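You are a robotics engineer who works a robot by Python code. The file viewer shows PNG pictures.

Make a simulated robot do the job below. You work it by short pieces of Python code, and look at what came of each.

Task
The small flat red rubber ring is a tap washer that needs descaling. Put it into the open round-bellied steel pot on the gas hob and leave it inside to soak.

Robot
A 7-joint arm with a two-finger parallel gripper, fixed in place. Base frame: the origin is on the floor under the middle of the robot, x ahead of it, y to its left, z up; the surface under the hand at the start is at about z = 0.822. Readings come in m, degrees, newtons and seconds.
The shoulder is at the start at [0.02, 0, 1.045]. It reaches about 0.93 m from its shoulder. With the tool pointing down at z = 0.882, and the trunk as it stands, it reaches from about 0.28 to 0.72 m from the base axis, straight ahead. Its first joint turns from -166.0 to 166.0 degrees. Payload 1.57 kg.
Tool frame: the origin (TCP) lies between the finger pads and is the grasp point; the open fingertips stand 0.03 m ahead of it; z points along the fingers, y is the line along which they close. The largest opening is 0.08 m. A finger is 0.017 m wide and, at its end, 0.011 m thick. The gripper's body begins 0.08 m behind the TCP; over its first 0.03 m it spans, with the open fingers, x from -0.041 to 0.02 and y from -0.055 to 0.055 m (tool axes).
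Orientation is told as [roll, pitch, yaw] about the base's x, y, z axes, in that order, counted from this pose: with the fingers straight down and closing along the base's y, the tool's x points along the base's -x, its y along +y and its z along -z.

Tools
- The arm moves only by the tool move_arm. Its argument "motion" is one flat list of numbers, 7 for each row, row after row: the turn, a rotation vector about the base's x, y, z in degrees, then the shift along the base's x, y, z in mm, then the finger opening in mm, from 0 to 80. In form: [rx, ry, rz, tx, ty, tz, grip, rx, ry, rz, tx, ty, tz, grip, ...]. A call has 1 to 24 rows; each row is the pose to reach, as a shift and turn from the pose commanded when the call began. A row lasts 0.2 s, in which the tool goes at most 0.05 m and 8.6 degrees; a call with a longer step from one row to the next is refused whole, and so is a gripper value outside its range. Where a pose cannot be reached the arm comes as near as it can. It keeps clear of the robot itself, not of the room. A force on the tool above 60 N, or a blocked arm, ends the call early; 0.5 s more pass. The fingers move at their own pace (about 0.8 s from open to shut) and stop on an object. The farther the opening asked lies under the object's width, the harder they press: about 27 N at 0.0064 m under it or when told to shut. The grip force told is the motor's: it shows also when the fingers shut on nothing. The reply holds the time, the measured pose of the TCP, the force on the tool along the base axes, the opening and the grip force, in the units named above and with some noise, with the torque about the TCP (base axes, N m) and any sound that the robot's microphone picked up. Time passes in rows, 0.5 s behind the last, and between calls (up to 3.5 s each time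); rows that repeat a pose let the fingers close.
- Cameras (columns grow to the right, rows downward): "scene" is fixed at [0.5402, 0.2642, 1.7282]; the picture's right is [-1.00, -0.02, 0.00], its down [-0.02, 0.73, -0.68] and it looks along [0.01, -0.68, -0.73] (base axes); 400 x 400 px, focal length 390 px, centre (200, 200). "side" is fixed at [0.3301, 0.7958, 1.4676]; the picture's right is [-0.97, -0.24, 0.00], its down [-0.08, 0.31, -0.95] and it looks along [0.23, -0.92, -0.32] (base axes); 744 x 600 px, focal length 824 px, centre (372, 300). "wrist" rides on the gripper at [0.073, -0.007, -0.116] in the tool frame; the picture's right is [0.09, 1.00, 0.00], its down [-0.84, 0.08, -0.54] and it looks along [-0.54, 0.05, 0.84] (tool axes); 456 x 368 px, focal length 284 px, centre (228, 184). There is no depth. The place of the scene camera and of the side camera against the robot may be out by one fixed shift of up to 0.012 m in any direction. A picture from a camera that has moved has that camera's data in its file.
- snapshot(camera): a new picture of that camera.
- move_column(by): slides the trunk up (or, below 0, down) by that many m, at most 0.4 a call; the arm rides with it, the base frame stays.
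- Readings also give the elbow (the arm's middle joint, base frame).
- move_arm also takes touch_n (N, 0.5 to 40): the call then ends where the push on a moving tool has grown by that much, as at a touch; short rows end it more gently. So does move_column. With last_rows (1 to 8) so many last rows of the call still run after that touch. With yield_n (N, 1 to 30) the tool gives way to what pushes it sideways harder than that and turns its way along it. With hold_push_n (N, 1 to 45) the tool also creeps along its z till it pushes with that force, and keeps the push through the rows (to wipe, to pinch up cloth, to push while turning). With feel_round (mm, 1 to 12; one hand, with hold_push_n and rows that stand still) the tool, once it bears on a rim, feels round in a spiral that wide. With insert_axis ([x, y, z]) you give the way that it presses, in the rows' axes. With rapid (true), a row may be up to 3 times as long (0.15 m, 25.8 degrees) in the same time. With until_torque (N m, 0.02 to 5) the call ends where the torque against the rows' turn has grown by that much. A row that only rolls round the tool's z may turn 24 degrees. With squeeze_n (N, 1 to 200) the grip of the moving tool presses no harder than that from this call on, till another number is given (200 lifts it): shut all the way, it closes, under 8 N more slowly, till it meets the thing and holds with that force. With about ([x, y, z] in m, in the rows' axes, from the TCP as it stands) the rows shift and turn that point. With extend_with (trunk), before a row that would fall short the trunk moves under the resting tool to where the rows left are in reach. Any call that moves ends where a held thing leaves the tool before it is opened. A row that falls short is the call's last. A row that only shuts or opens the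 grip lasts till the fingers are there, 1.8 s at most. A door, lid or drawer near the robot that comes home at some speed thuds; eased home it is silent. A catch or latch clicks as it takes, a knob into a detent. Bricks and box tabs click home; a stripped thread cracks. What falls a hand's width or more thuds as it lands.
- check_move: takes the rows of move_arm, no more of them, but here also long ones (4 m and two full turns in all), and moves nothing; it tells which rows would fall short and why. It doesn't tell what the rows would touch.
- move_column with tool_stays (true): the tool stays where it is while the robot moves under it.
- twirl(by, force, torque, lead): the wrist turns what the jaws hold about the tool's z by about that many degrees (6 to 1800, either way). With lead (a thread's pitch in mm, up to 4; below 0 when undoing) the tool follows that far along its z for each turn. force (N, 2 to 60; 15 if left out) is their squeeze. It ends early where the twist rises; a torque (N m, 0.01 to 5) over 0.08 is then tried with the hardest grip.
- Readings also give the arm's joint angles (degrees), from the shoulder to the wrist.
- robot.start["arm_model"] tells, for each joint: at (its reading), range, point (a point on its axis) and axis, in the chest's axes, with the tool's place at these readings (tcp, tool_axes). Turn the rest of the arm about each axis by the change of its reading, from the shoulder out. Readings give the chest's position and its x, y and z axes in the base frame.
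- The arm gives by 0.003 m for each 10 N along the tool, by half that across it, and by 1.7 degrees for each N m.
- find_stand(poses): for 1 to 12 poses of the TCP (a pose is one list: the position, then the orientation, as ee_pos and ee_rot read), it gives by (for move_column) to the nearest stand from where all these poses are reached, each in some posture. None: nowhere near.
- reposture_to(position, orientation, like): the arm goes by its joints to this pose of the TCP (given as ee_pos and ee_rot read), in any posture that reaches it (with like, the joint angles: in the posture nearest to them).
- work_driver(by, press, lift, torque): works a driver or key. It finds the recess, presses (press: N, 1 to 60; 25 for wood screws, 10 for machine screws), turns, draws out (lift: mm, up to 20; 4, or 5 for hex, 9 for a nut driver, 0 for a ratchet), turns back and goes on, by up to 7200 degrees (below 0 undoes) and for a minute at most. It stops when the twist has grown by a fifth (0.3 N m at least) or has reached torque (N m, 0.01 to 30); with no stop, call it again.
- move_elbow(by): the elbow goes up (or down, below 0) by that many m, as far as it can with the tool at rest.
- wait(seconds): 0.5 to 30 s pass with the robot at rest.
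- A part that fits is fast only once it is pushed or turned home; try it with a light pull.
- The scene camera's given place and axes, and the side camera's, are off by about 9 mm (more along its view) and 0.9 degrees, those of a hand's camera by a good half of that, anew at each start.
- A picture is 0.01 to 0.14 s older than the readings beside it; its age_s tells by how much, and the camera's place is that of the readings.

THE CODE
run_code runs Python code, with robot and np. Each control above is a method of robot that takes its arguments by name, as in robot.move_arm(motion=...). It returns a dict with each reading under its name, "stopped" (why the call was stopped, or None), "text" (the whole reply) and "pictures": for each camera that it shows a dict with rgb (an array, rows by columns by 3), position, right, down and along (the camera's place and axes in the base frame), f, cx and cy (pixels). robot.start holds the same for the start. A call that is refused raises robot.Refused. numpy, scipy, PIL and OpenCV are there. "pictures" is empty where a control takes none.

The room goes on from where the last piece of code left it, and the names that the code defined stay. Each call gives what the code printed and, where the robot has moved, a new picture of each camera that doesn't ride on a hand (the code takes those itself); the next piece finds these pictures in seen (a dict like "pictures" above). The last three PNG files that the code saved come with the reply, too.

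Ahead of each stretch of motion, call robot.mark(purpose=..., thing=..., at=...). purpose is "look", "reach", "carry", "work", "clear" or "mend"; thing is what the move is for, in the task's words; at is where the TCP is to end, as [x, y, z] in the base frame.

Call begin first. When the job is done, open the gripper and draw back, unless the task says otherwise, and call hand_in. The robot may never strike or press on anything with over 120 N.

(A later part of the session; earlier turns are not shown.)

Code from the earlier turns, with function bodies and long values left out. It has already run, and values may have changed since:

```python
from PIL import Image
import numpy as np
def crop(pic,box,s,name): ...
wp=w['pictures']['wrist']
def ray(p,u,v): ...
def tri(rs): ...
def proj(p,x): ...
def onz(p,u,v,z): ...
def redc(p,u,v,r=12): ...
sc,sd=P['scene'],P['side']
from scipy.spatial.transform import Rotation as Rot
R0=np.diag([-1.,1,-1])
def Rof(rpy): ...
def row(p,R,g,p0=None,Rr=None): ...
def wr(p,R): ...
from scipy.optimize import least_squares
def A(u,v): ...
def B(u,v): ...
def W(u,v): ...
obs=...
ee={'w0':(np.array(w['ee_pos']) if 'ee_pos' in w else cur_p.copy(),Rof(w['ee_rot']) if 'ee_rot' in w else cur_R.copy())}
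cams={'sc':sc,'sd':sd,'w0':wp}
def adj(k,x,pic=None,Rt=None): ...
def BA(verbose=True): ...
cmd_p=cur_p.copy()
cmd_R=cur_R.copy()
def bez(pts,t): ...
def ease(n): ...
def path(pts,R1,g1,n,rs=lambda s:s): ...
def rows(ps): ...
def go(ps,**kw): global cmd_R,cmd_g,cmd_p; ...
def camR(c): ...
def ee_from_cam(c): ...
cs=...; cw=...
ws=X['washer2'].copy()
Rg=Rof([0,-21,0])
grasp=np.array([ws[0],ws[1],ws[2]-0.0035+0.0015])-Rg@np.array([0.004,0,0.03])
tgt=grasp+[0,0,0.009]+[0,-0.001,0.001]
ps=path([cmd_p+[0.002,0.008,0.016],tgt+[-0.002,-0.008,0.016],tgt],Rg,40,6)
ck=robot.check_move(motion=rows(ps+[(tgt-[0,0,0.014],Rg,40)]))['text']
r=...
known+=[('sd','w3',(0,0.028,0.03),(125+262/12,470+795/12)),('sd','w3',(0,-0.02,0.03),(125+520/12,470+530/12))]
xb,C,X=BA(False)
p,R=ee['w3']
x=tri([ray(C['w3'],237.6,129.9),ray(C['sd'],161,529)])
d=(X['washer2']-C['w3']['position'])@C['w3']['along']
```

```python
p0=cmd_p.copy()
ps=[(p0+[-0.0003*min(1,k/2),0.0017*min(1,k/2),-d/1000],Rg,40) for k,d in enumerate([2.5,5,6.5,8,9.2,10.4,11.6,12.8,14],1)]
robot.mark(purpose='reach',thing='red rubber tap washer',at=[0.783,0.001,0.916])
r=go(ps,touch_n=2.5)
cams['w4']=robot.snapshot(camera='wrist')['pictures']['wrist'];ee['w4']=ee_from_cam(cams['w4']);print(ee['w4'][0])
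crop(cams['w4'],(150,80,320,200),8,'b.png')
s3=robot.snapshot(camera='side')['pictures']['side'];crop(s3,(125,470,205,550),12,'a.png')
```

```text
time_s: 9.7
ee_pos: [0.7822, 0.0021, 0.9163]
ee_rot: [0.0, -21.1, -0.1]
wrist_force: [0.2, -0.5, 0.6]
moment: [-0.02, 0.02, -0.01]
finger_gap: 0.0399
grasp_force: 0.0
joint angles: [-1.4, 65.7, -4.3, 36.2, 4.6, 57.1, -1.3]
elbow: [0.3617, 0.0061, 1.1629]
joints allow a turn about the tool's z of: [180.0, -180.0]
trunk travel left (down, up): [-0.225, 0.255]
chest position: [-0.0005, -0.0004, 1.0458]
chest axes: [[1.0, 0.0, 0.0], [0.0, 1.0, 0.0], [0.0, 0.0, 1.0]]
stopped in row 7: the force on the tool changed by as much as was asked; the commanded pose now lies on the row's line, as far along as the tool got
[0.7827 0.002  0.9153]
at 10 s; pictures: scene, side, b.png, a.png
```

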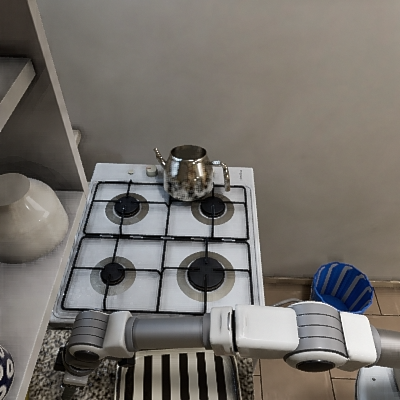

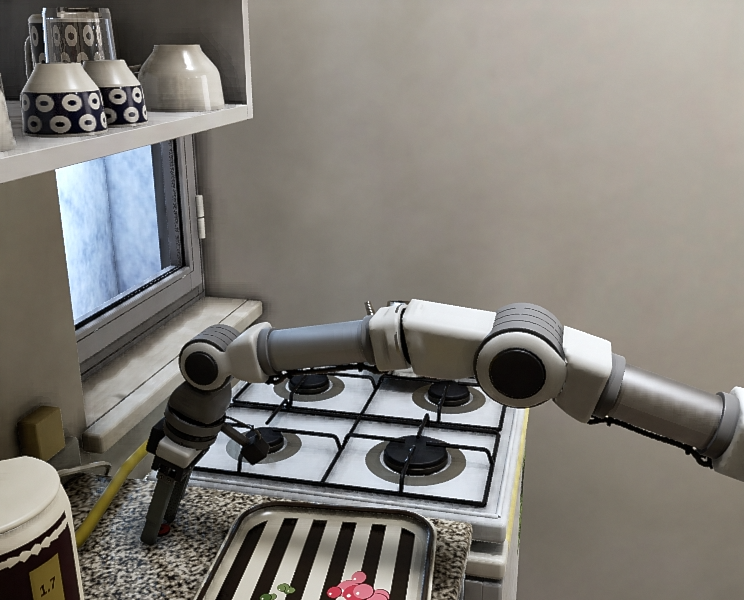

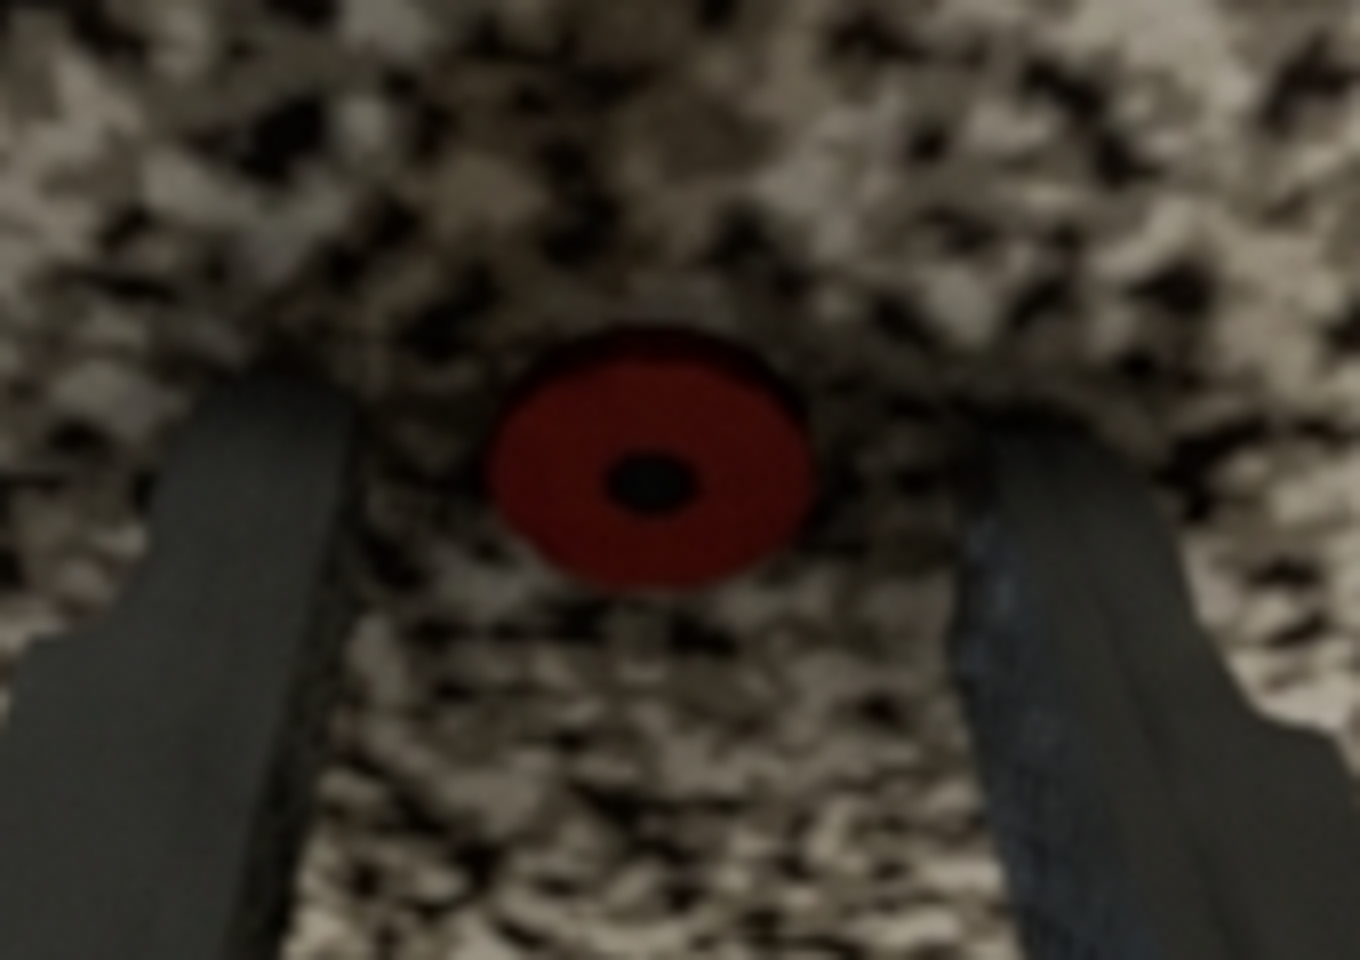

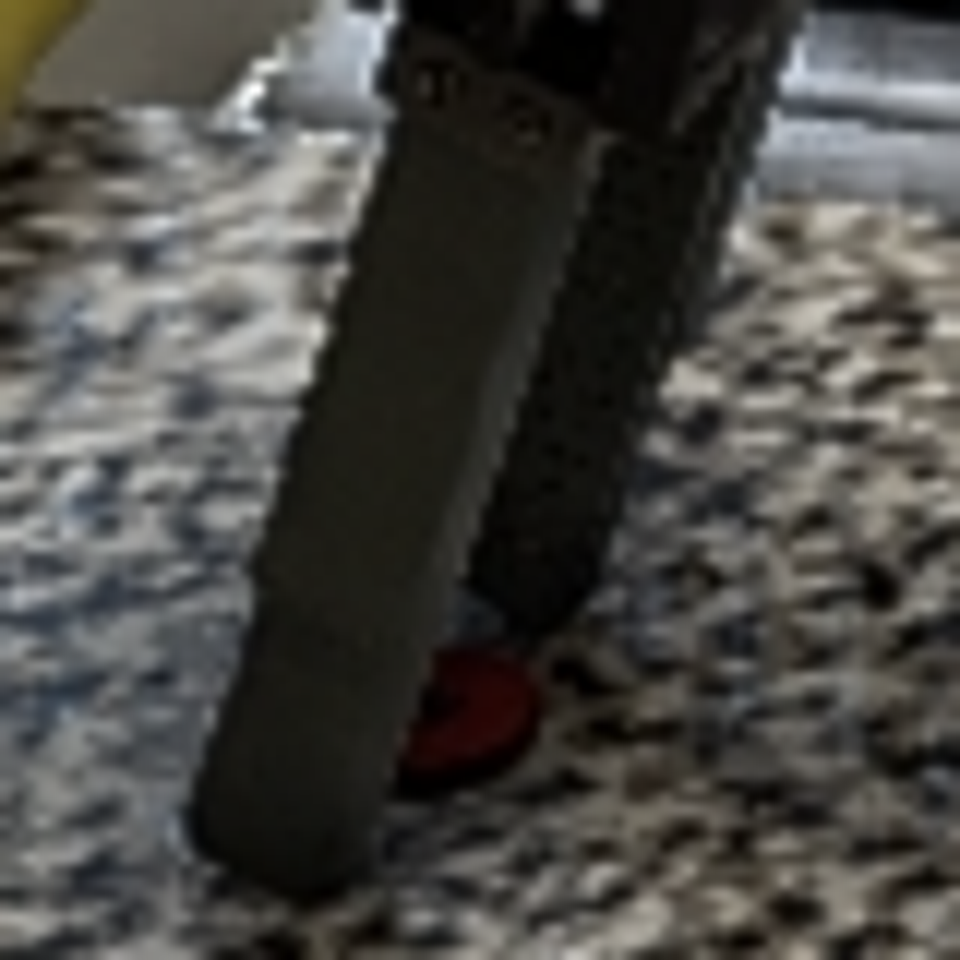

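```python
robot.mark(purpose='reach',thing='red rubber tap washer',at=[float(v) for v in cmd_p])
r=go([(cmd_p.copy(),cmd_R.copy(),0)],squeeze_n=10)
c5=robot.snapshot(camera='wrist')['pictures']['wrist']
crop(c5,(150,80,320,200),8,'b.png')
s3=robot.snapshot(camera='side')['pictures']['side'];crop(s3,(125,470,205,550),12,'a.png')
```

```text
time_s: 11.6
ee_pos: [0.7822, 0.0026, 0.9164]
ee_rot: [0.1, -21.1, -0.2]
wrist_force: [0.3, 0.2, -0.1]
mean force: [-0.26, 0.0, 0.11]
moment: [0.02, -0.04, -0.01]
finger_gap: 0.021
grasp_force: 8.2
joint angles: [-1.5, 65.7, -4.3, 36.2, 4.6, 57.0, -1.2]
elbow: [0.3617, 0.0061, 1.1629]
joints allow a turn about the tool's z of: [180.0, -180.0]
trunk travel left (down, up): [-0.225, 0.255]
chest position: [-0.0005, -0.0004, 1.0458]
chest axes: [[1.0, 0.0, 0.0], [0.0, 1.0, 0.0], [0.0, 0.0, 1.0]]
at 12 s; pictures: scene, side, b.png, a.png
```

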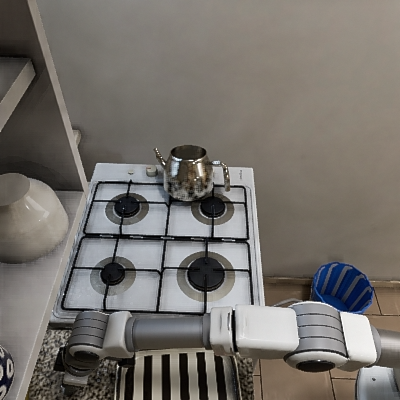

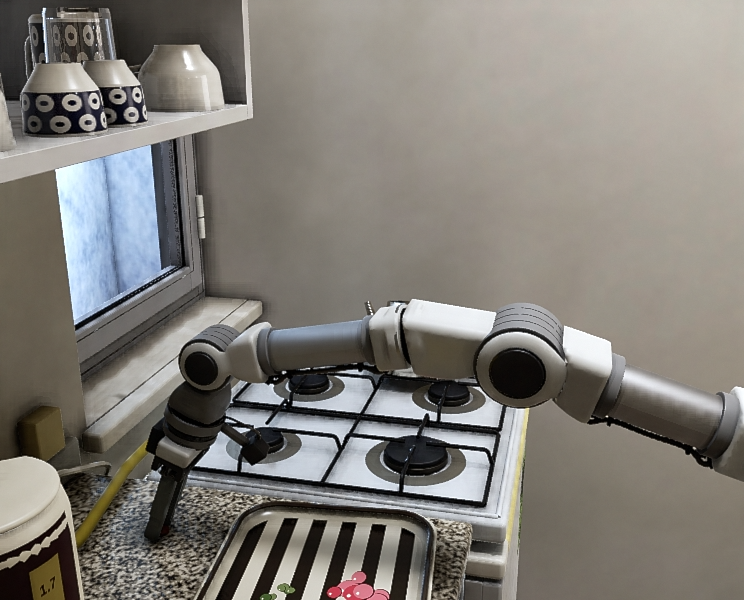

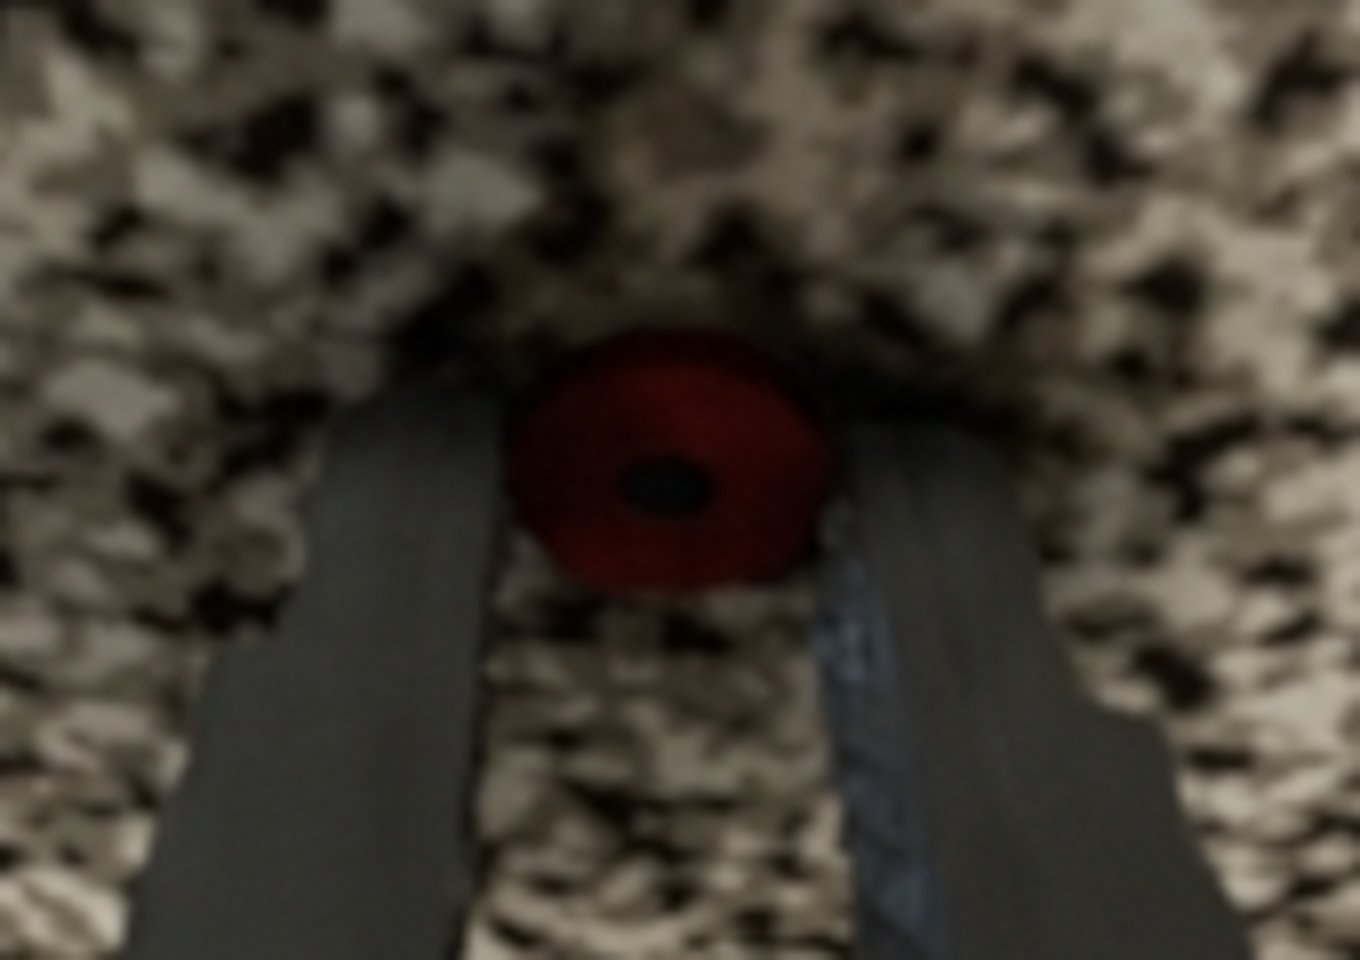

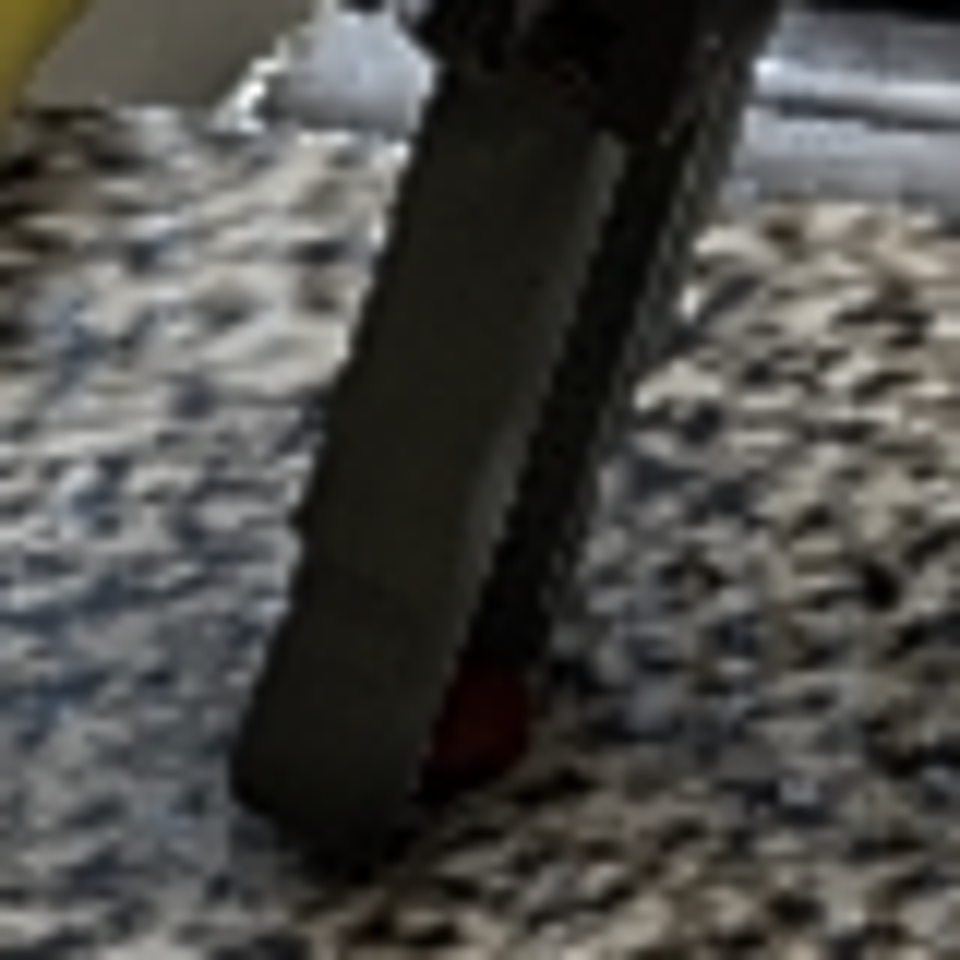

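```python
from PIL import ImageDraw
rim={'sc':[(140+u/10,135+v/10) for u,v in [(308,178),(664,178),(490,100),(490,256),(360,122),(610,120),(360,228),(610,234)]],
     'sd':[(350+u/8,285+v/8) for u,v in [(305,131),(762,156),(530,131),(530,150),(420,126),(650,142),(650,157)]],
     'w0':[W(*q) for q in [(2,441),(40,478),(64,520),(67,552)]]}
def circ(q,n=360):
    nrm=np.array([q[3],q[4],1.]);nrm/=np.linalg.norm(nrm);a=np.cross([0,1,0],nrm);a/=np.linalg.norm(a);b=np.cross(nrm,a)
    t=np.linspace(0,2*np.pi,n);return q[:3]+q[5]*(np.outer(np.cos(t),a)+np.outer(np.sin(t),b)),nrm
def projs(p,Xs):
    d=Xs-p['position'];z=d@p['along'];return np.c_[p['cx']+p['f']*(d@p['right'])/z,p['cy']+p['f']*(d@p['down'])/z]
def segd(uv,P2):
    a,b=P2[:-1],P2[1:];t=np.clip(((uv-a)*(b-a)).sum(1)/((b-a)**2).sum(1).clip(1e-12),0,1);return np.linalg.norm(a+t[:,None]*(b-a)-uv,axis=1).min()
def rres(q):
    c,_=circ(q);return np.array([segd(np.array(uv),projs(C[k],c)) for k in rim for uv in rim[k]])
o=least_squares(rres,[0.58,-0.585,1.01,0,-0.25,0.05],x_scale=[.01,.01,.01,.1,.1,.01]);qr=o.x;print(qr,np.round(o.fun,1),circ(qr)[1])
def overlay(pic,cam,box,s,name,curves):
    im=Image.fromarray(np.asarray(pic['rgb']).astype(np.uint8)).crop(box);im=im.resize((im.width*s,im.height*s),Image.BICUBIC);d=ImageDraw.Draw(im)
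    for cv in curves:
        for u,v in (projs(cam,cv)-box[:2])*s: d.ellipse([u-1.5,v-1.5,u+1.5,v+1.5],fill=(0,255,0))
    im.save(name)
overlay(seen['scene'],C['sc'],(140,135,240,215),10,'a.png',[circ(qr,60)[0]])
overlay(sd,C['sd'],(350,285,490,385),8,'b.png',[circ(qr,60)[0]])
overlay(wp,C['w0'],(0,70,110,220),7,'c.png',[circ(qr,60)[0]])
print('handle top',tri([ray(C['sc'],140+80,135+27.5),ray(C['sd'],350+900/8,285+250/8)]))
print('handle end',tri([ray(C['sc'],140+87.5,135+55.5),ray(C['sd'],350+995/8,285+638/8),ray(C['w0'],*W(125,270))]))
print('spout',X['spout'])
```

```text
[ 0.5805 -0.5815  1.0105  0.0054 -0.2877  0.0513] [0.5 0.4 0.3 0.  0.1 0.3 0.6 0.1 0.5 0.1 0.  0.2 0.  0.3 0.  0.1 0.2 0.2
 0. ] [ 0.0052 -0.2765  0.961 ]
handle top (array([ 0.4931, -0.5521,  1.0022]), [0.0015280223681045375, 0.001528022368104551])
handle end (array([ 0.4675, -0.5196,  0.9267]), [0.0009640341327308053, 0.0002843027598568947, 0.0012252432102812566])
spout [ 0.6796 -0.6111  0.9947]
at 12 s; pictures: a.png, b.png, c.png
```

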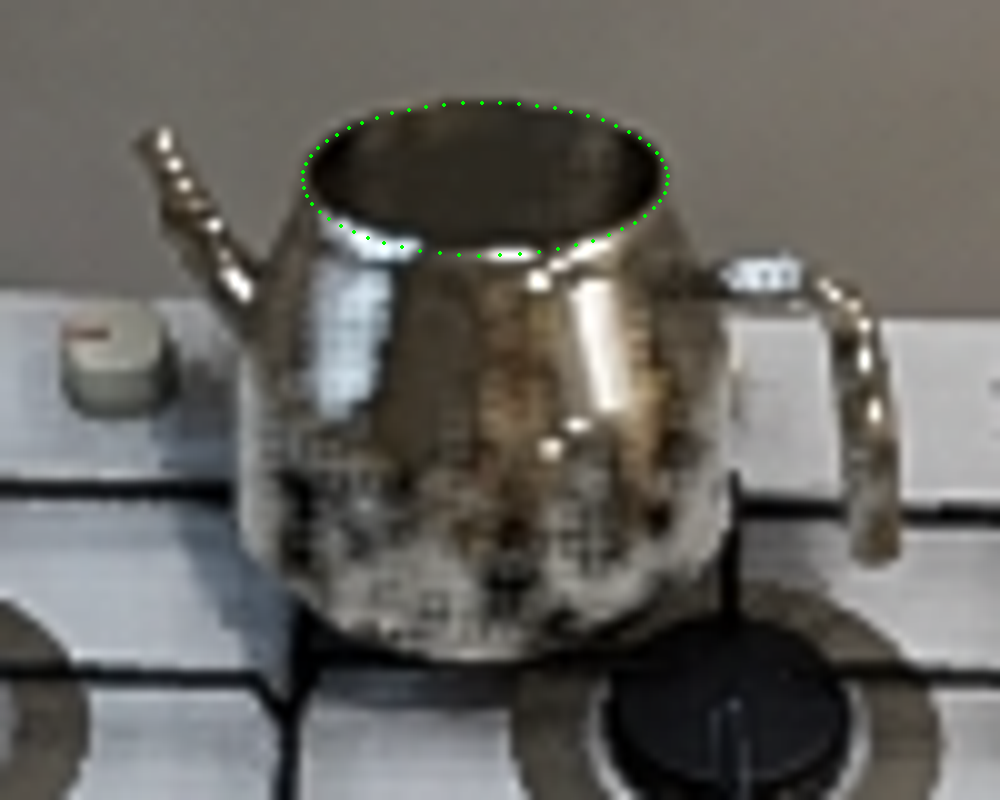

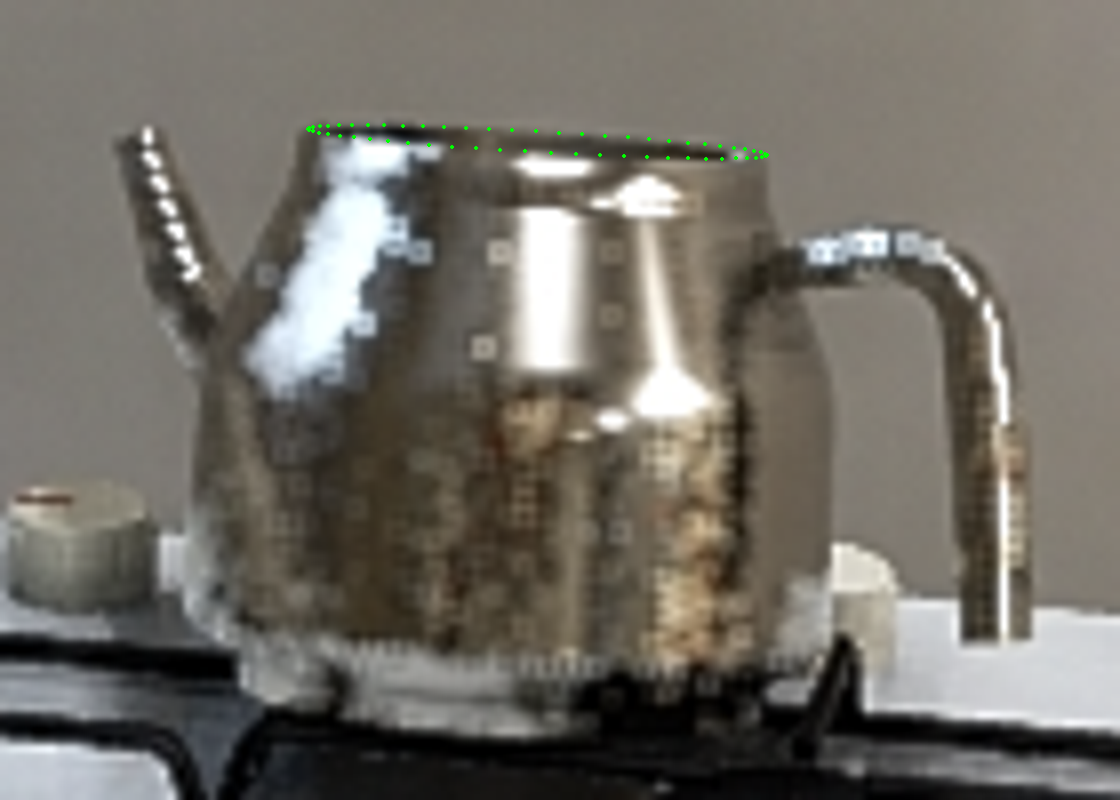

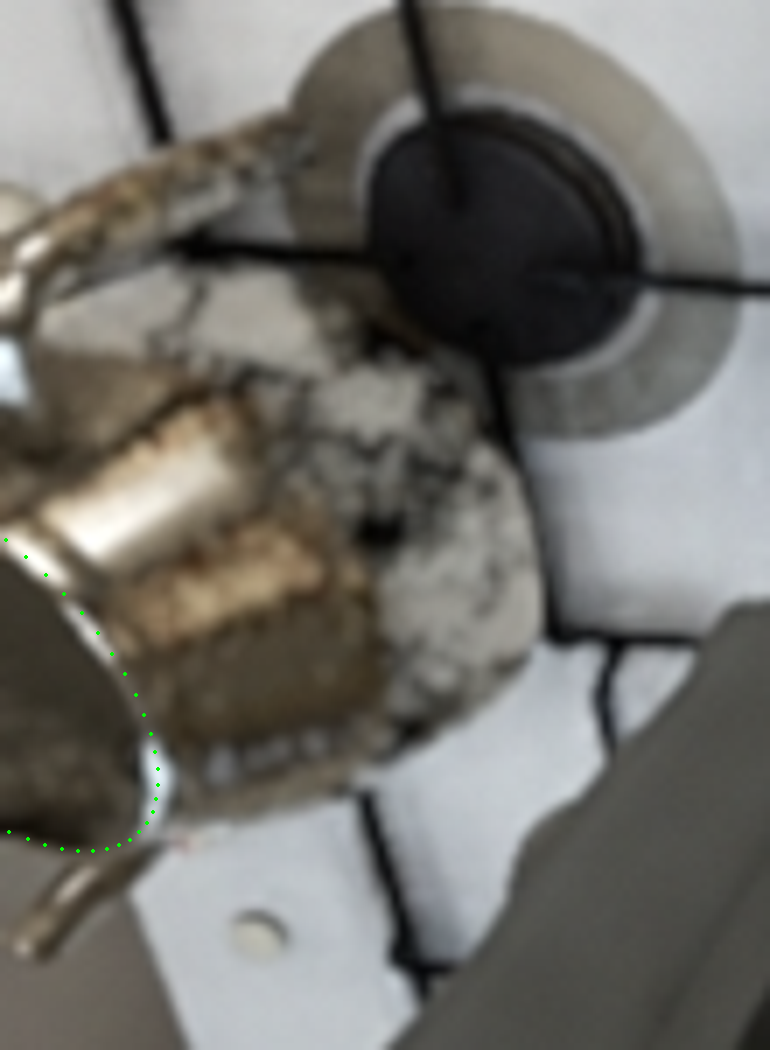

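```python
from scipy.optimize import minimize
import itertools
def grip_pts(g):
    pts=[];rad=[]
    for z in np.linspace(-0.08,0.03,45):
        th=0.011 if z>0 else (0.016 if z>-0.03 else 0.02)
        for sx in(-1,1):
            for sy in(-1,1):
                pts.append((sx*0.009,sy*(g/2+th),z));rad.append(0)
            pts.append((sx*0.009,0,z));rad.append(0)
    pts.append((0.004,0,0.031));rad.append(0.011)
    for x in np.linspace(-0.041,0.02,9):
        for y in np.linspace(-0.055,0.055,15):
            pts.append((x,y,-0.08));rad.append(0)
            if x>0.019 or x<-0.04 or abs(y)>0.054:
                for z in(-0.095,-0.11):pts.append((x,y,z));rad.append(0)
    for z in(-0.13,-0.16,-0.19,-0.225):pts.append((0,0,z));rad.append(0.04)
    pts.append((0.080,-0.007,-0.127));rad.append(0.024)
    pts.append((0.05,-0.004,-0.135));rad.append(0.01)
    return np.array(pts),np.array(rad)
def polyd(Pn,poly):
    poly=np.array(poly);a,b=poly[:-1],poly[1:]
    t=np.clip(((Pn[:,None]-a)*(b-a)).sum(2)/((b-a)**2).sum(1),0,1)
    return np.linalg.norm(a+t[...,None]*(b-a)-Pn[:,None],axis=2).min(1)
prof=[(0.0505,0),(0.051,0.012),(0.072,0.06),(0.073,0.11),(0.06,0.125),(0,0.125)]
handle=[(0.53,-0.562,0.995),(0.493,-0.552,1.002),(0.474,-0.54,0.985),(0.4675,-0.52,0.927)]
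def clear(p,R,g,q):
    pts,rad=GP[g];Pn=p+pts@R.T;n=circ(q,3)[1];rel=Pn-q[:3];d=-rel@n;rr=np.linalg.norm(rel+np.outer(d,n),axis=1)
    return np.minimum(polyd(np.c_[rr,d],prof)-0.002,polyd(Pn,handle)-0.009)-rad
GP={g:grip_pts(g) for g in(0.021,0.03)}
def pose(v):
    R=Rot.from_euler('z',v[4],degrees=True).as_matrix()@Rof([0,-v[3],0])@Rot.from_euler('z',v[5],degrees=True).as_matrix();return np.array(v[:3])/1000,R
def plan(q,m,reach=0.694,sz=1.045,roll=None,v0=[578,-578,985,35,-46,0]):
    def wd(v):
        p,R=pose(v);return np.linalg.norm(p-0.225*R[:,2]-[0.02,0,sz])
    def f(v):
        p,R=pose(v);return (p+R@[0.004,0,0.03])[2]*1000+0.0005*v[5]**2
    cons=[{'type':'ineq','fun':lambda v:(clear(*pose(v),0.03,q)-m)*1000},{'type':'ineq','fun':lambda v:(reach-wd(v))*1000}]
    if roll is not None: cons.append({'type':'eq','fun':lambda v:v[5]-roll})
    o=minimize(f,v0,constraints=cons,method='SLSQP',options={'maxiter':200});p,R=pose(o.x)
    print(m,sz,roll,o.success,np.round(o.x,1),'tip',p+R@[0.004,0,0.03],'clr',round(clear(p,R,0.03,q).min(),4),'wd',round(wd(o.x),4));return o.x
for m in(0.008,0.012):
    for sz in(1.045,1.16):
        for roll in(0,None): plan(qr,m,sz=sz,roll=roll)
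```

```text
0.008 1.045 0 False [ 578. -578.  985.   35.  -46.    0.] tip [ 0.5877 -0.588   0.9581] clr -0.0014 wd 0.6857
0.008 1.045 None False [ 578. -578.  985.   35.  -46.    0.] tip [ 0.5877 -0.588   0.9581] clr -0.0014 wd 0.6857
0.008 1.16 0 False [ 578. -578.  985.   35.  -46.    0.] tip [ 0.5877 -0.588   0.9581] clr -0.0014 wd 0.6744
0.008 1.16 None False [ 578. -578.  985.   35.  -46.    0.] tip [ 0.5877 -0.588   0.9581] clr -0.0014 wd 0.6744
0.012 1.045 0 False [ 578. -578.  985.   35.  -46.    0.] tip [ 0.5877 -0.588   0.9581] clr -0.0014 wd 0.6857
0.012 1.045 None False [ 578. -578.  985.   35.  -46.   -0.] tip [ 0.5877 -0.588   0.9581] clr -0.0014 wd 0.6857
0.012 1.16 0 False [ 578. -578.  985.   35.  -46.    0.] tip [ 0.5877 -0.588   0.9581] clr -0.0014 wd 0.6744
0.012 1.16 None False [ 578. -578.  985.   35.  -46.    0.] tip [ 0.5877 -0.588   0.9581] clr -0.0014 wd 0.6744
at 12 s; pictures: none, as the robot has not moved
```

```python
from scipy.optimize import differential_evolution
def plan(q,m,reach=0.694,sz=1.045,roll=(-1e-3,1e-3)):
    def ev(v):
        p,R=pose(v);wd=np.linalg.norm(p-0.225*R[:,2]-[0.02,0,sz]);return p+R@[0.004,0,0.03],clear(p,R,0.03,q).min(),wd
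    def f(v):
        t,c,wd=ev(v)
        return t[2]*1000+0.001*v[5]**2+20000*max(0,m-c)+20000*max(0,wd-reach)+20000*max(0,np.linalg.norm(t[:2]-q[:2])-0.04)
    o=differential_evolution(f,[(550,610),(-610,-550),(960,1030),(20,45),(-70,-20),roll],seed=1,maxiter=80,popsize=12,tol=1e-5,polish=False)
    print(m,sz,np.round(o.x,1),ev(o.x));return o.x
import time;t0=time.time()
v1=plan(qr,0.008);v2=plan(qr,0.008,roll=(-90,90));v3=plan(qr,0.008,sz=1.17);v4=plan(qr,0.011);print(time.time()-t0)
```

```text
0.008 1.045 [ 572.4 -580.5 1011.4   34.3  -56.4    0. ] (array([ 0.58  , -0.5918,  0.9844]), np.float64(0.008004688357279079), np.float64(0.6937812752915947))
0.008 1.045 [ 585.  -584.2  999.7   36.6  -38.1   16.6] (array([ 0.5974, -0.5924,  0.9734]), np.float64(0.008092018811771438), np.float64(0.6932656804433178))
0.008 1.17 [ 574.3 -581.7 1008.    29.4  -49.9    0. ] (array([ 0.5816, -0.5903,  0.9799]), np.float64(0.008019210145832368), np.float64(0.6939517307445278))
0.011 1.045 [ 576.4 -580.5 1016.9   34.8  -49.6   -0. ] (array([ 0.5853, -0.591 ,  0.99  ]), np.float64(0.011007346482452444), np.float64(0.6939568292205063))
25.898346662521362
at 12 s; pictures: none, as the robot has not moved
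```

```python
p,R=ee['w0']
def ontool(cam,e,uv,x=0.0085):
    o,d=ray(cam,*uv);p,R=e;o=R.T@(o-p);d=R.T@d;return o+d*(x-o[0])/d[0]
for q in [(417,370),(375,440),(350,463),(315,470),(280,510),(235,560),(218,590),(140,690),(55,800),(0,812)]:print('L',ontool(C['w0'],ee['w0'],W(*q)))
for q in [(975,415),(1020,480),(1050,515),(1092,530),(1120,570),(1200,665),(1280,770),(1365,885)]:print('R',ontool(C['w0'],ee['w0'],W(*q)))
for q in [(471,374),(350,610),(215,850)]:print('Lin',ontool(C['w0'],ee['w0'],W(*q)))
for q in [(930,410),(1217,890)]:print('Rin',ontool(C['w0'],ee['w0'],W(*q)))
# camera housing from the side picture (plane tool y=-0.007)
for q in [(640,160),(735,215),(675,303),(585,245)]:
    o,d=ray(C['sd'],480+q[0]/5,q[1]/5);o=R.T@(o-p);d=R.T@d;print('cam',o+d*(-0.007-o[1])/d[1])
```

```text
L [ 0.0085 -0.0494  0.0297]
L [ 0.0085 -0.0486  0.0028]
L [ 0.0085 -0.0498 -0.0046]
L [ 0.0085 -0.0536 -0.0072]
L [ 0.0085 -0.0542 -0.0179]
L [ 0.0085 -0.0549 -0.0291]
L [ 0.0085 -0.0542 -0.0348]
L [ 0.0085 -0.0543 -0.0505]
L [ 0.0085 -0.0544 -0.0633]
L [ 0.0085 -0.0577 -0.0647]
R [0.0085 0.0483 0.03  ]
R [0.0085 0.0484 0.0061]
R [ 0.0085  0.0493 -0.0042]
R [ 0.0085  0.0541 -0.0076]
R [ 0.0085  0.0538 -0.0176]
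R [ 0.0085  0.0549 -0.0363]
R [ 0.0085  0.0548 -0.0518]
R [ 0.0085  0.0546 -0.0646]
Lin [ 0.0085 -0.0403  0.0299]
Lin [ 0.0085 -0.0396 -0.0367]
Lin [ 0.0085 -0.0401 -0.0672]
Rin [0.0085 0.0403 0.0306]
Rin [ 0.0085  0.0408 -0.0659]
cam [ 0.0733 -0.007  -0.1461]
cam [ 0.0947 -0.007  -0.1343]
cam [ 0.0833 -0.007  -0.1154]
cam [ 0.0628 -0.007  -0.1279]
at 12 s; pictures: none, as the robot has not moved
```

```python
def grip_pts(g):
    pts=[];rad=[]
    for z in np.linspace(-0.08,0.03,45):
        th=0.011 if z>-0.004 else (0.015 if z>-0.063 else 0.018);wx=0.0085 if z>-0.063 else 0.0105
        for sx in(-1,1):
            for sy in(-1,1):
                pts.append((sx*wx,sy*(g/2+th),z));rad.append(0)
    pts.append((0.004,0,0.031));rad.append(0.011)
    for x in np.linspace(-0.041,0.02,7):
        for y in np.linspace(-0.055,0.055,15):
            if x>0.019 or x<-0.04 or abs(y)>0.054:
                for z in(-0.08,-0.095,-0.11):pts.append((x,y,z));rad.append(0)
    for z in(-0.14,-0.16,-0.19,-0.225):pts.append((0,0,z));rad.append(0.04)
    pts.append((0.079,-0.007,-0.131));rad.append(0.022)
    pts.append((0.05,-0.004,-0.135));rad.append(0.01)
    return np.array(pts),np.array(rad)
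GP={0.03:grip_pts(0.026),0.021:grip_pts(0.021)}
v1=plan(qr,0.007,reach=0.696);v2=plan(qr,0.007,reach=0.696,roll=(-60,60));v3=plan(qr,0.007,reach=0.696,sz=1.17,roll=(-60,60))
```

```text
0.007 1.045 [ 575.8 -585.8  992.2   33.7  -48.     0. ] (array([ 0.5847, -0.5957,  0.965 ]), np.float64(0.006996460122975523), np.float64(0.6959498651503966))
0.007 1.045 [ 589.4 -588.3  981.    36.5  -39.7   15.9] (array([ 0.6014, -0.5969,  0.9546]), np.float64(0.0070020421889447435), np.float64(0.6955453487967499))
0.007 1.17 [ 590.2 -588.6  977.    34.1  -35.4   16.1] (array([ 0.6019, -0.5956,  0.95  ]), np.float64(0.007002830737120366), np.float64(0.6958186433505367))
at 12 s; pictures: none, as the robot has not moved
```

```python
pr,Rr=pose(v2)
pre=pr-0.12*Rr[:,2]-0.010*Rr[:,0]
print(pre,Rot.from_matrix(Rr@R0.T).as_euler('xyz',degrees=True))
ps=path([cmd_p+[-0.012,0,0.12],[0.66,-0.36,1.13],pre],Rr,0,21,rs=lambda s:(s-0.05)/0.95)
for p,R,g in ps: print(p,np.round(wr(p,R)[0],3),round(wr(p,R)[1],3),round(clear(p,R,0.021,qr).min(),3))
ck=robot.check_move(motion=rows(ps+[((pre+pr)/2,Rr,0),(pr,Rr,0)]))['text'];print(ck)
if 'every row is in reach' in ck:
    robot.mark(purpose='carry',thing='red rubber tap washer',at=[float(v) for v in pr])
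    r=go(ps)
    cams['w6']=robot.snapshot(camera='wrist')['pictures']['wrist'];ee['w6']=ee_from_cam(cams['w6']);print(ee['w6'][0],cmd_p)
    overlay(cams['w6'],adj('w6',xb),(0,0,456,368),3,'c.png',[circ(qr,60)[0]])
    s6=robot.snapshot(camera='side')['pictures']['side'];crop(s6,(340,190,540,390),5,'a.png')
    c6=robot.snapshot(camera='scene')['pictures']['scene'];crop(c6,(140,100,260,220),8,'b.png')
```

```text
[ 0.5386 -0.5496  1.0831] [ 11.4849 -34.9224 -59.2697]
[0.7807 0.001  0.9278] [0.7   0.001 1.138] 0.686 0.453
[ 0.7763 -0.007   0.9492] [ 0.695 -0.007  1.159] 0.685 0.449
[ 0.7675 -0.0278  0.9758] [ 0.683 -0.024  1.184] 0.678 0.434
[ 0.7576 -0.0537  0.997 ] [ 0.67  -0.046  1.204] 0.67 0.415
[ 0.7469 -0.0821  1.0146] [ 0.656 -0.07   1.22 ] 0.663 0.392
[ 0.7359 -0.1118  1.0294] [ 0.642 -0.095  1.233] 0.657 0.369
[ 0.7244 -0.1423  1.0422] [ 0.628 -0.121  1.245] 0.652 0.345
[ 0.7127 -0.1734  1.0533] [ 0.614 -0.148  1.254] 0.647 0.321
[ 0.7006 -0.2048  1.0629] [ 0.6   -0.174  1.262] 0.644 0.293
[ 0.6882 -0.2365  1.0712] [ 0.586 -0.201  1.269] 0.641 0.262
[ 0.6754 -0.2683  1.0782] [ 0.572 -0.228  1.274] 0.64 0.232
[ 0.6623 -0.3002  1.084 ] [ 0.558 -0.255  1.278] 0.639 0.202
[ 0.6488 -0.3322  1.0887] [ 0.544 -0.282  1.281] 0.64 0.173
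[ 0.6349 -0.3641  1.0922] [ 0.529 -0.309  1.283] 0.641 0.146
[ 0.6205 -0.396   1.0944] [ 0.514 -0.336  1.283] 0.643 0.12
[ 0.6055 -0.4276  1.0954] [ 0.499 -0.362  1.283] 0.646 0.091
[ 0.5899 -0.4589  1.0949] [ 0.484 -0.388  1.281] 0.65 0.064
[ 0.5737 -0.4899  1.0929] [ 0.469 -0.414  1.277] 0.653 0.041
[ 0.5566 -0.5202  1.0891] [ 0.452 -0.44   1.271] 0.657 0.025
[ 0.5447 -0.54    1.0854] [ 0.441 -0.456  1.267] 0.659 0.024
[ 0.5386 -0.5496  1.0831] [ 0.436 -0.464  1.264] 0.66 0.025
every row is in reach
time_s: 16.3
ee_pos: [0.5362, -0.5512, 1.0802]
ee_rot: [11.6, -35.0, -59.0]
wrist_force: [0.3, -0.2, -0.4]
moment: [0.02, -0.01, 0.02]
finger_gap: 0.021
grasp_force: 7.4
joint angles: [43.3, 46.0, -11.4, 51.9, 18.8, 47.3, -1.7]
elbow: [0.2211, -0.1961, 1.2717]
joints allow a turn about the tool's z of: [190.0, -190.0]
trunk travel left (down, up): [-0.225, 0.255]
chest position: [-0.0005, -0.0004, 1.0458]
chest axes: [[1.0, 0.0, 0.0], [0.0, 1.0, 0.0], [0.0, 0.0, 1.0]]
[ 0.5358 -0.55    1.0804] [ 0.5386 -0.5496  1.0831]
at 16 s; pictures: scene, side, c.png, a.png, b.png
```

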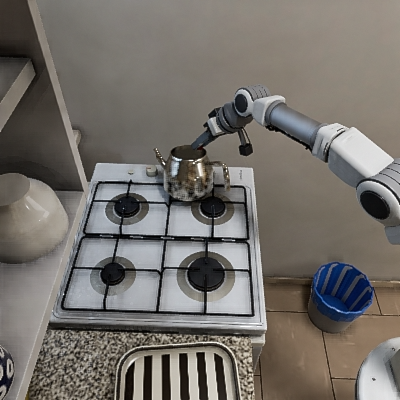

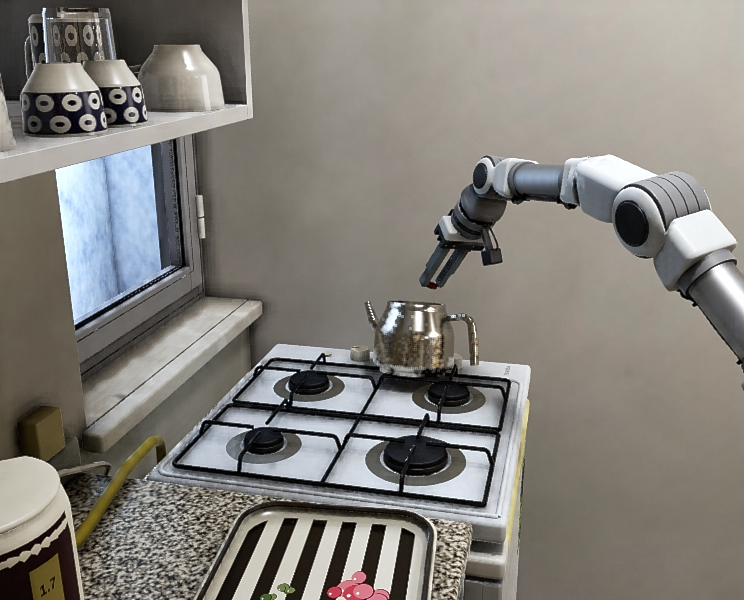

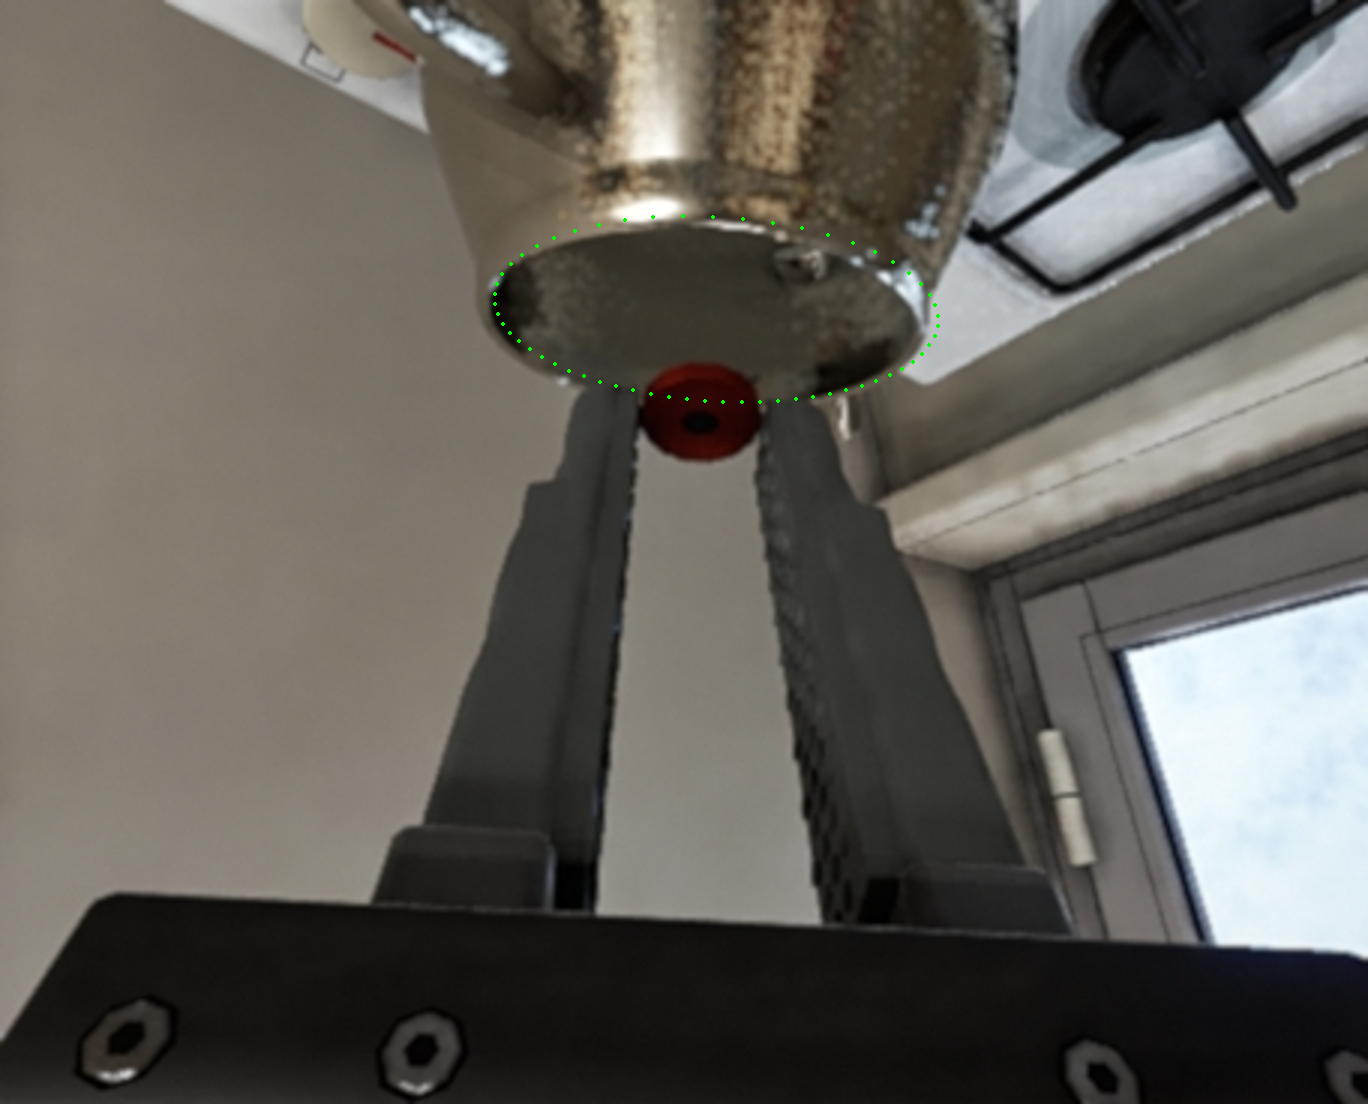

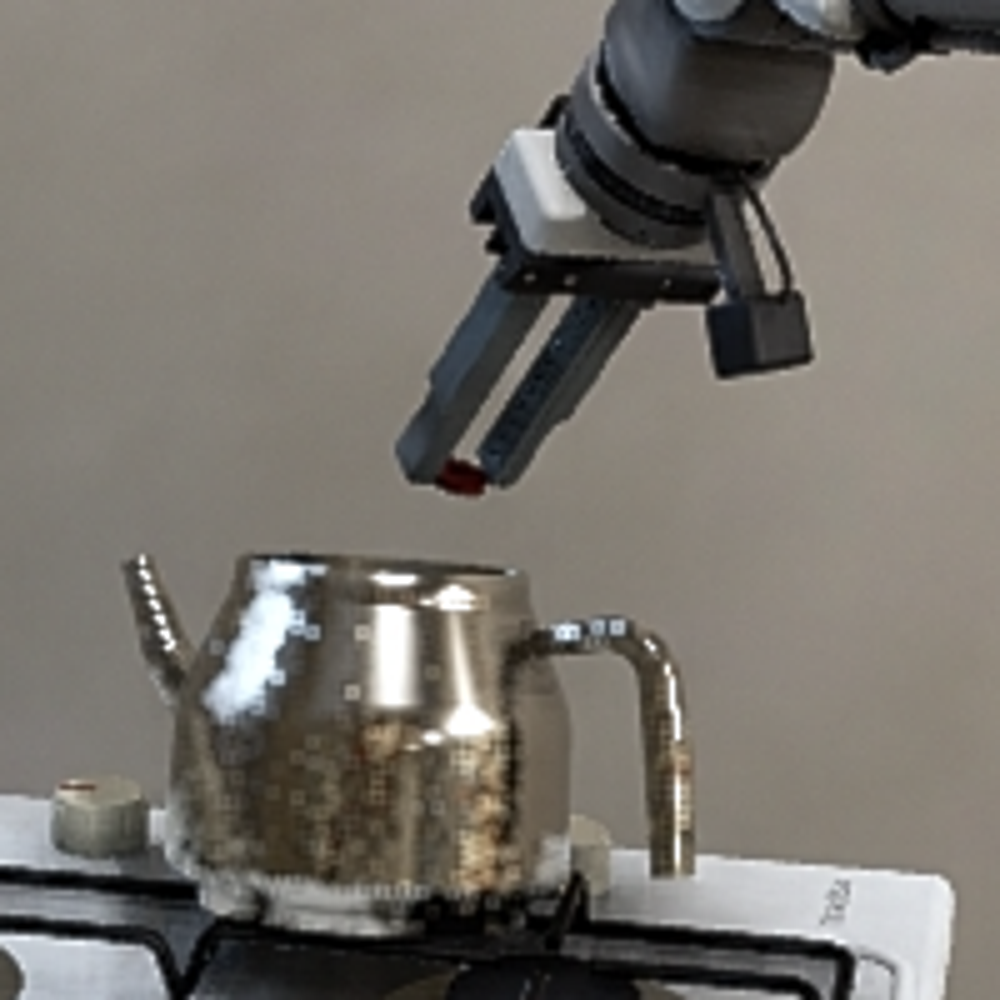

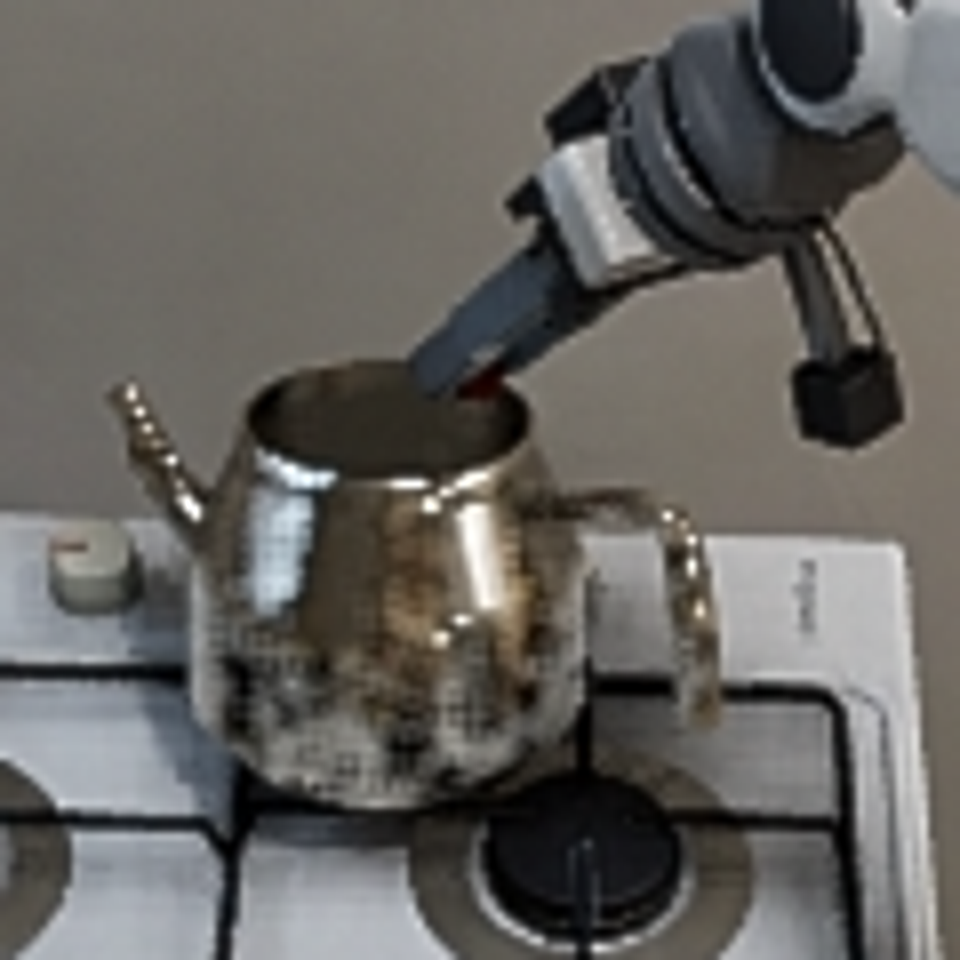

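```python
obs['g7']={'sc':A(232,250),'sd':B(424,267),'w6':W(1060,289)}
known+=[('sd','w6',(0.004,0,0.03),(340+461/5,190+478/5)),('w6','w6',(0.004,0,0.029),W(701,417))]
xb,C,X=BA(False);print(xb.shape,xb[12:18],[ (k,np.round(proj(C[k],X['g7'])-uv,1)) for k,uv in obs['g7'].items()])
for k,e,pt,uv in known[-2:]: print(k,pt,np.round(proj(C[k],ee[e][0]+ee[e][1]@np.array(pt))-uv,1))
rim['w6']=[W(*q) for q in [(488,298),(515,260),(580,235),(660,224),(740,228),(820,246),(890,280),(924,325),(895,372),(830,397),(565,382),(512,347)]]
o=least_squares(rres,qr,x_scale=[.01,.01,.01,.1,.1,.01]);q2=o.x;print(q2,np.round(o.fun,1))
ht=tri([ray(C['sc'],140+76,135+27.3),ray(C['sd'],350+870/8,285+250/8),ray(C['w6'],*W(455,38))]);print('handle',ht)
hb=tri([ray(C['sc'],140+66,135+28),ray(C['sd'],350+760/8,285+280/8),ray(C['w6'],*W(555,105))]);print('handle base',hb)
overlay(cams['w6'],C['w6'],(100,0,360,170),5,'c.png',[circ(q2,60)[0],np.array(handle)])
pts,rad=GP[0.03];cl=clear(pr,Rr,0.03,q2)
for i in np.argsort(cl)[:8]:print(pts[i],round(cl[i],4))
print('cam',cl[-2:], 'body',cl[181:-6].min())
```

```text
(63,) [-0.0062 -0.0022  0.0055 -0.0042 -0.0095  0.0063] [('sc', array([-0.4,  0. ])), ('sd', array([0.4, 0.4])), ('w6', array([0.1, 0.3]))]
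sd (0.004, 0, 0.03) [ 0.3 -1.3]
w6 (0.004, 0, 0.029) [ 0.2 -0.3]
[ 0.5811 -0.5854  1.0095  0.     -0.2804  0.0516] [1.1 0.2 0.6 0.7 0.9 0.2 0.2 0.7 0.2 0.3 0.3 0.3 0.4 0.5 0.2 1.5 1.8 1.9
 1.5 0.3 0.1 0.3 0.1 0.3 0.8 1.1 0.1 0.3 0.  1.2 0.2]
handle (array([ 0.5007, -0.5566,  0.9992]), [0.0008460858458185311, 0.0006475375573939056, 0.00030153509023556475])
handle base (array([ 0.5275, -0.5669,  0.9865]), [0.0018886033924289552, 0.0019060695466221749, 0.00014117386145717764])
[ 0.0085  0.028  -0.0575] 0.0058
[ 0.0085  0.028  -0.055 ] 0.006
[ 0.0085 -0.028  -0.0575] 0.0061
[ 0.0085 -0.028  -0.055 ] 0.0062
[ 0.0085  0.028  -0.06  ] 0.0062
[ 0.0085 -0.028  -0.06  ] 0.0066
[ 0.0085  0.028  -0.0525] 0.0067
[ 0.0085 -0.028  -0.0525] 0.0069
cam [0.044  0.0571] body 0.013112439215522945
at 16 s; pictures: c.png
```

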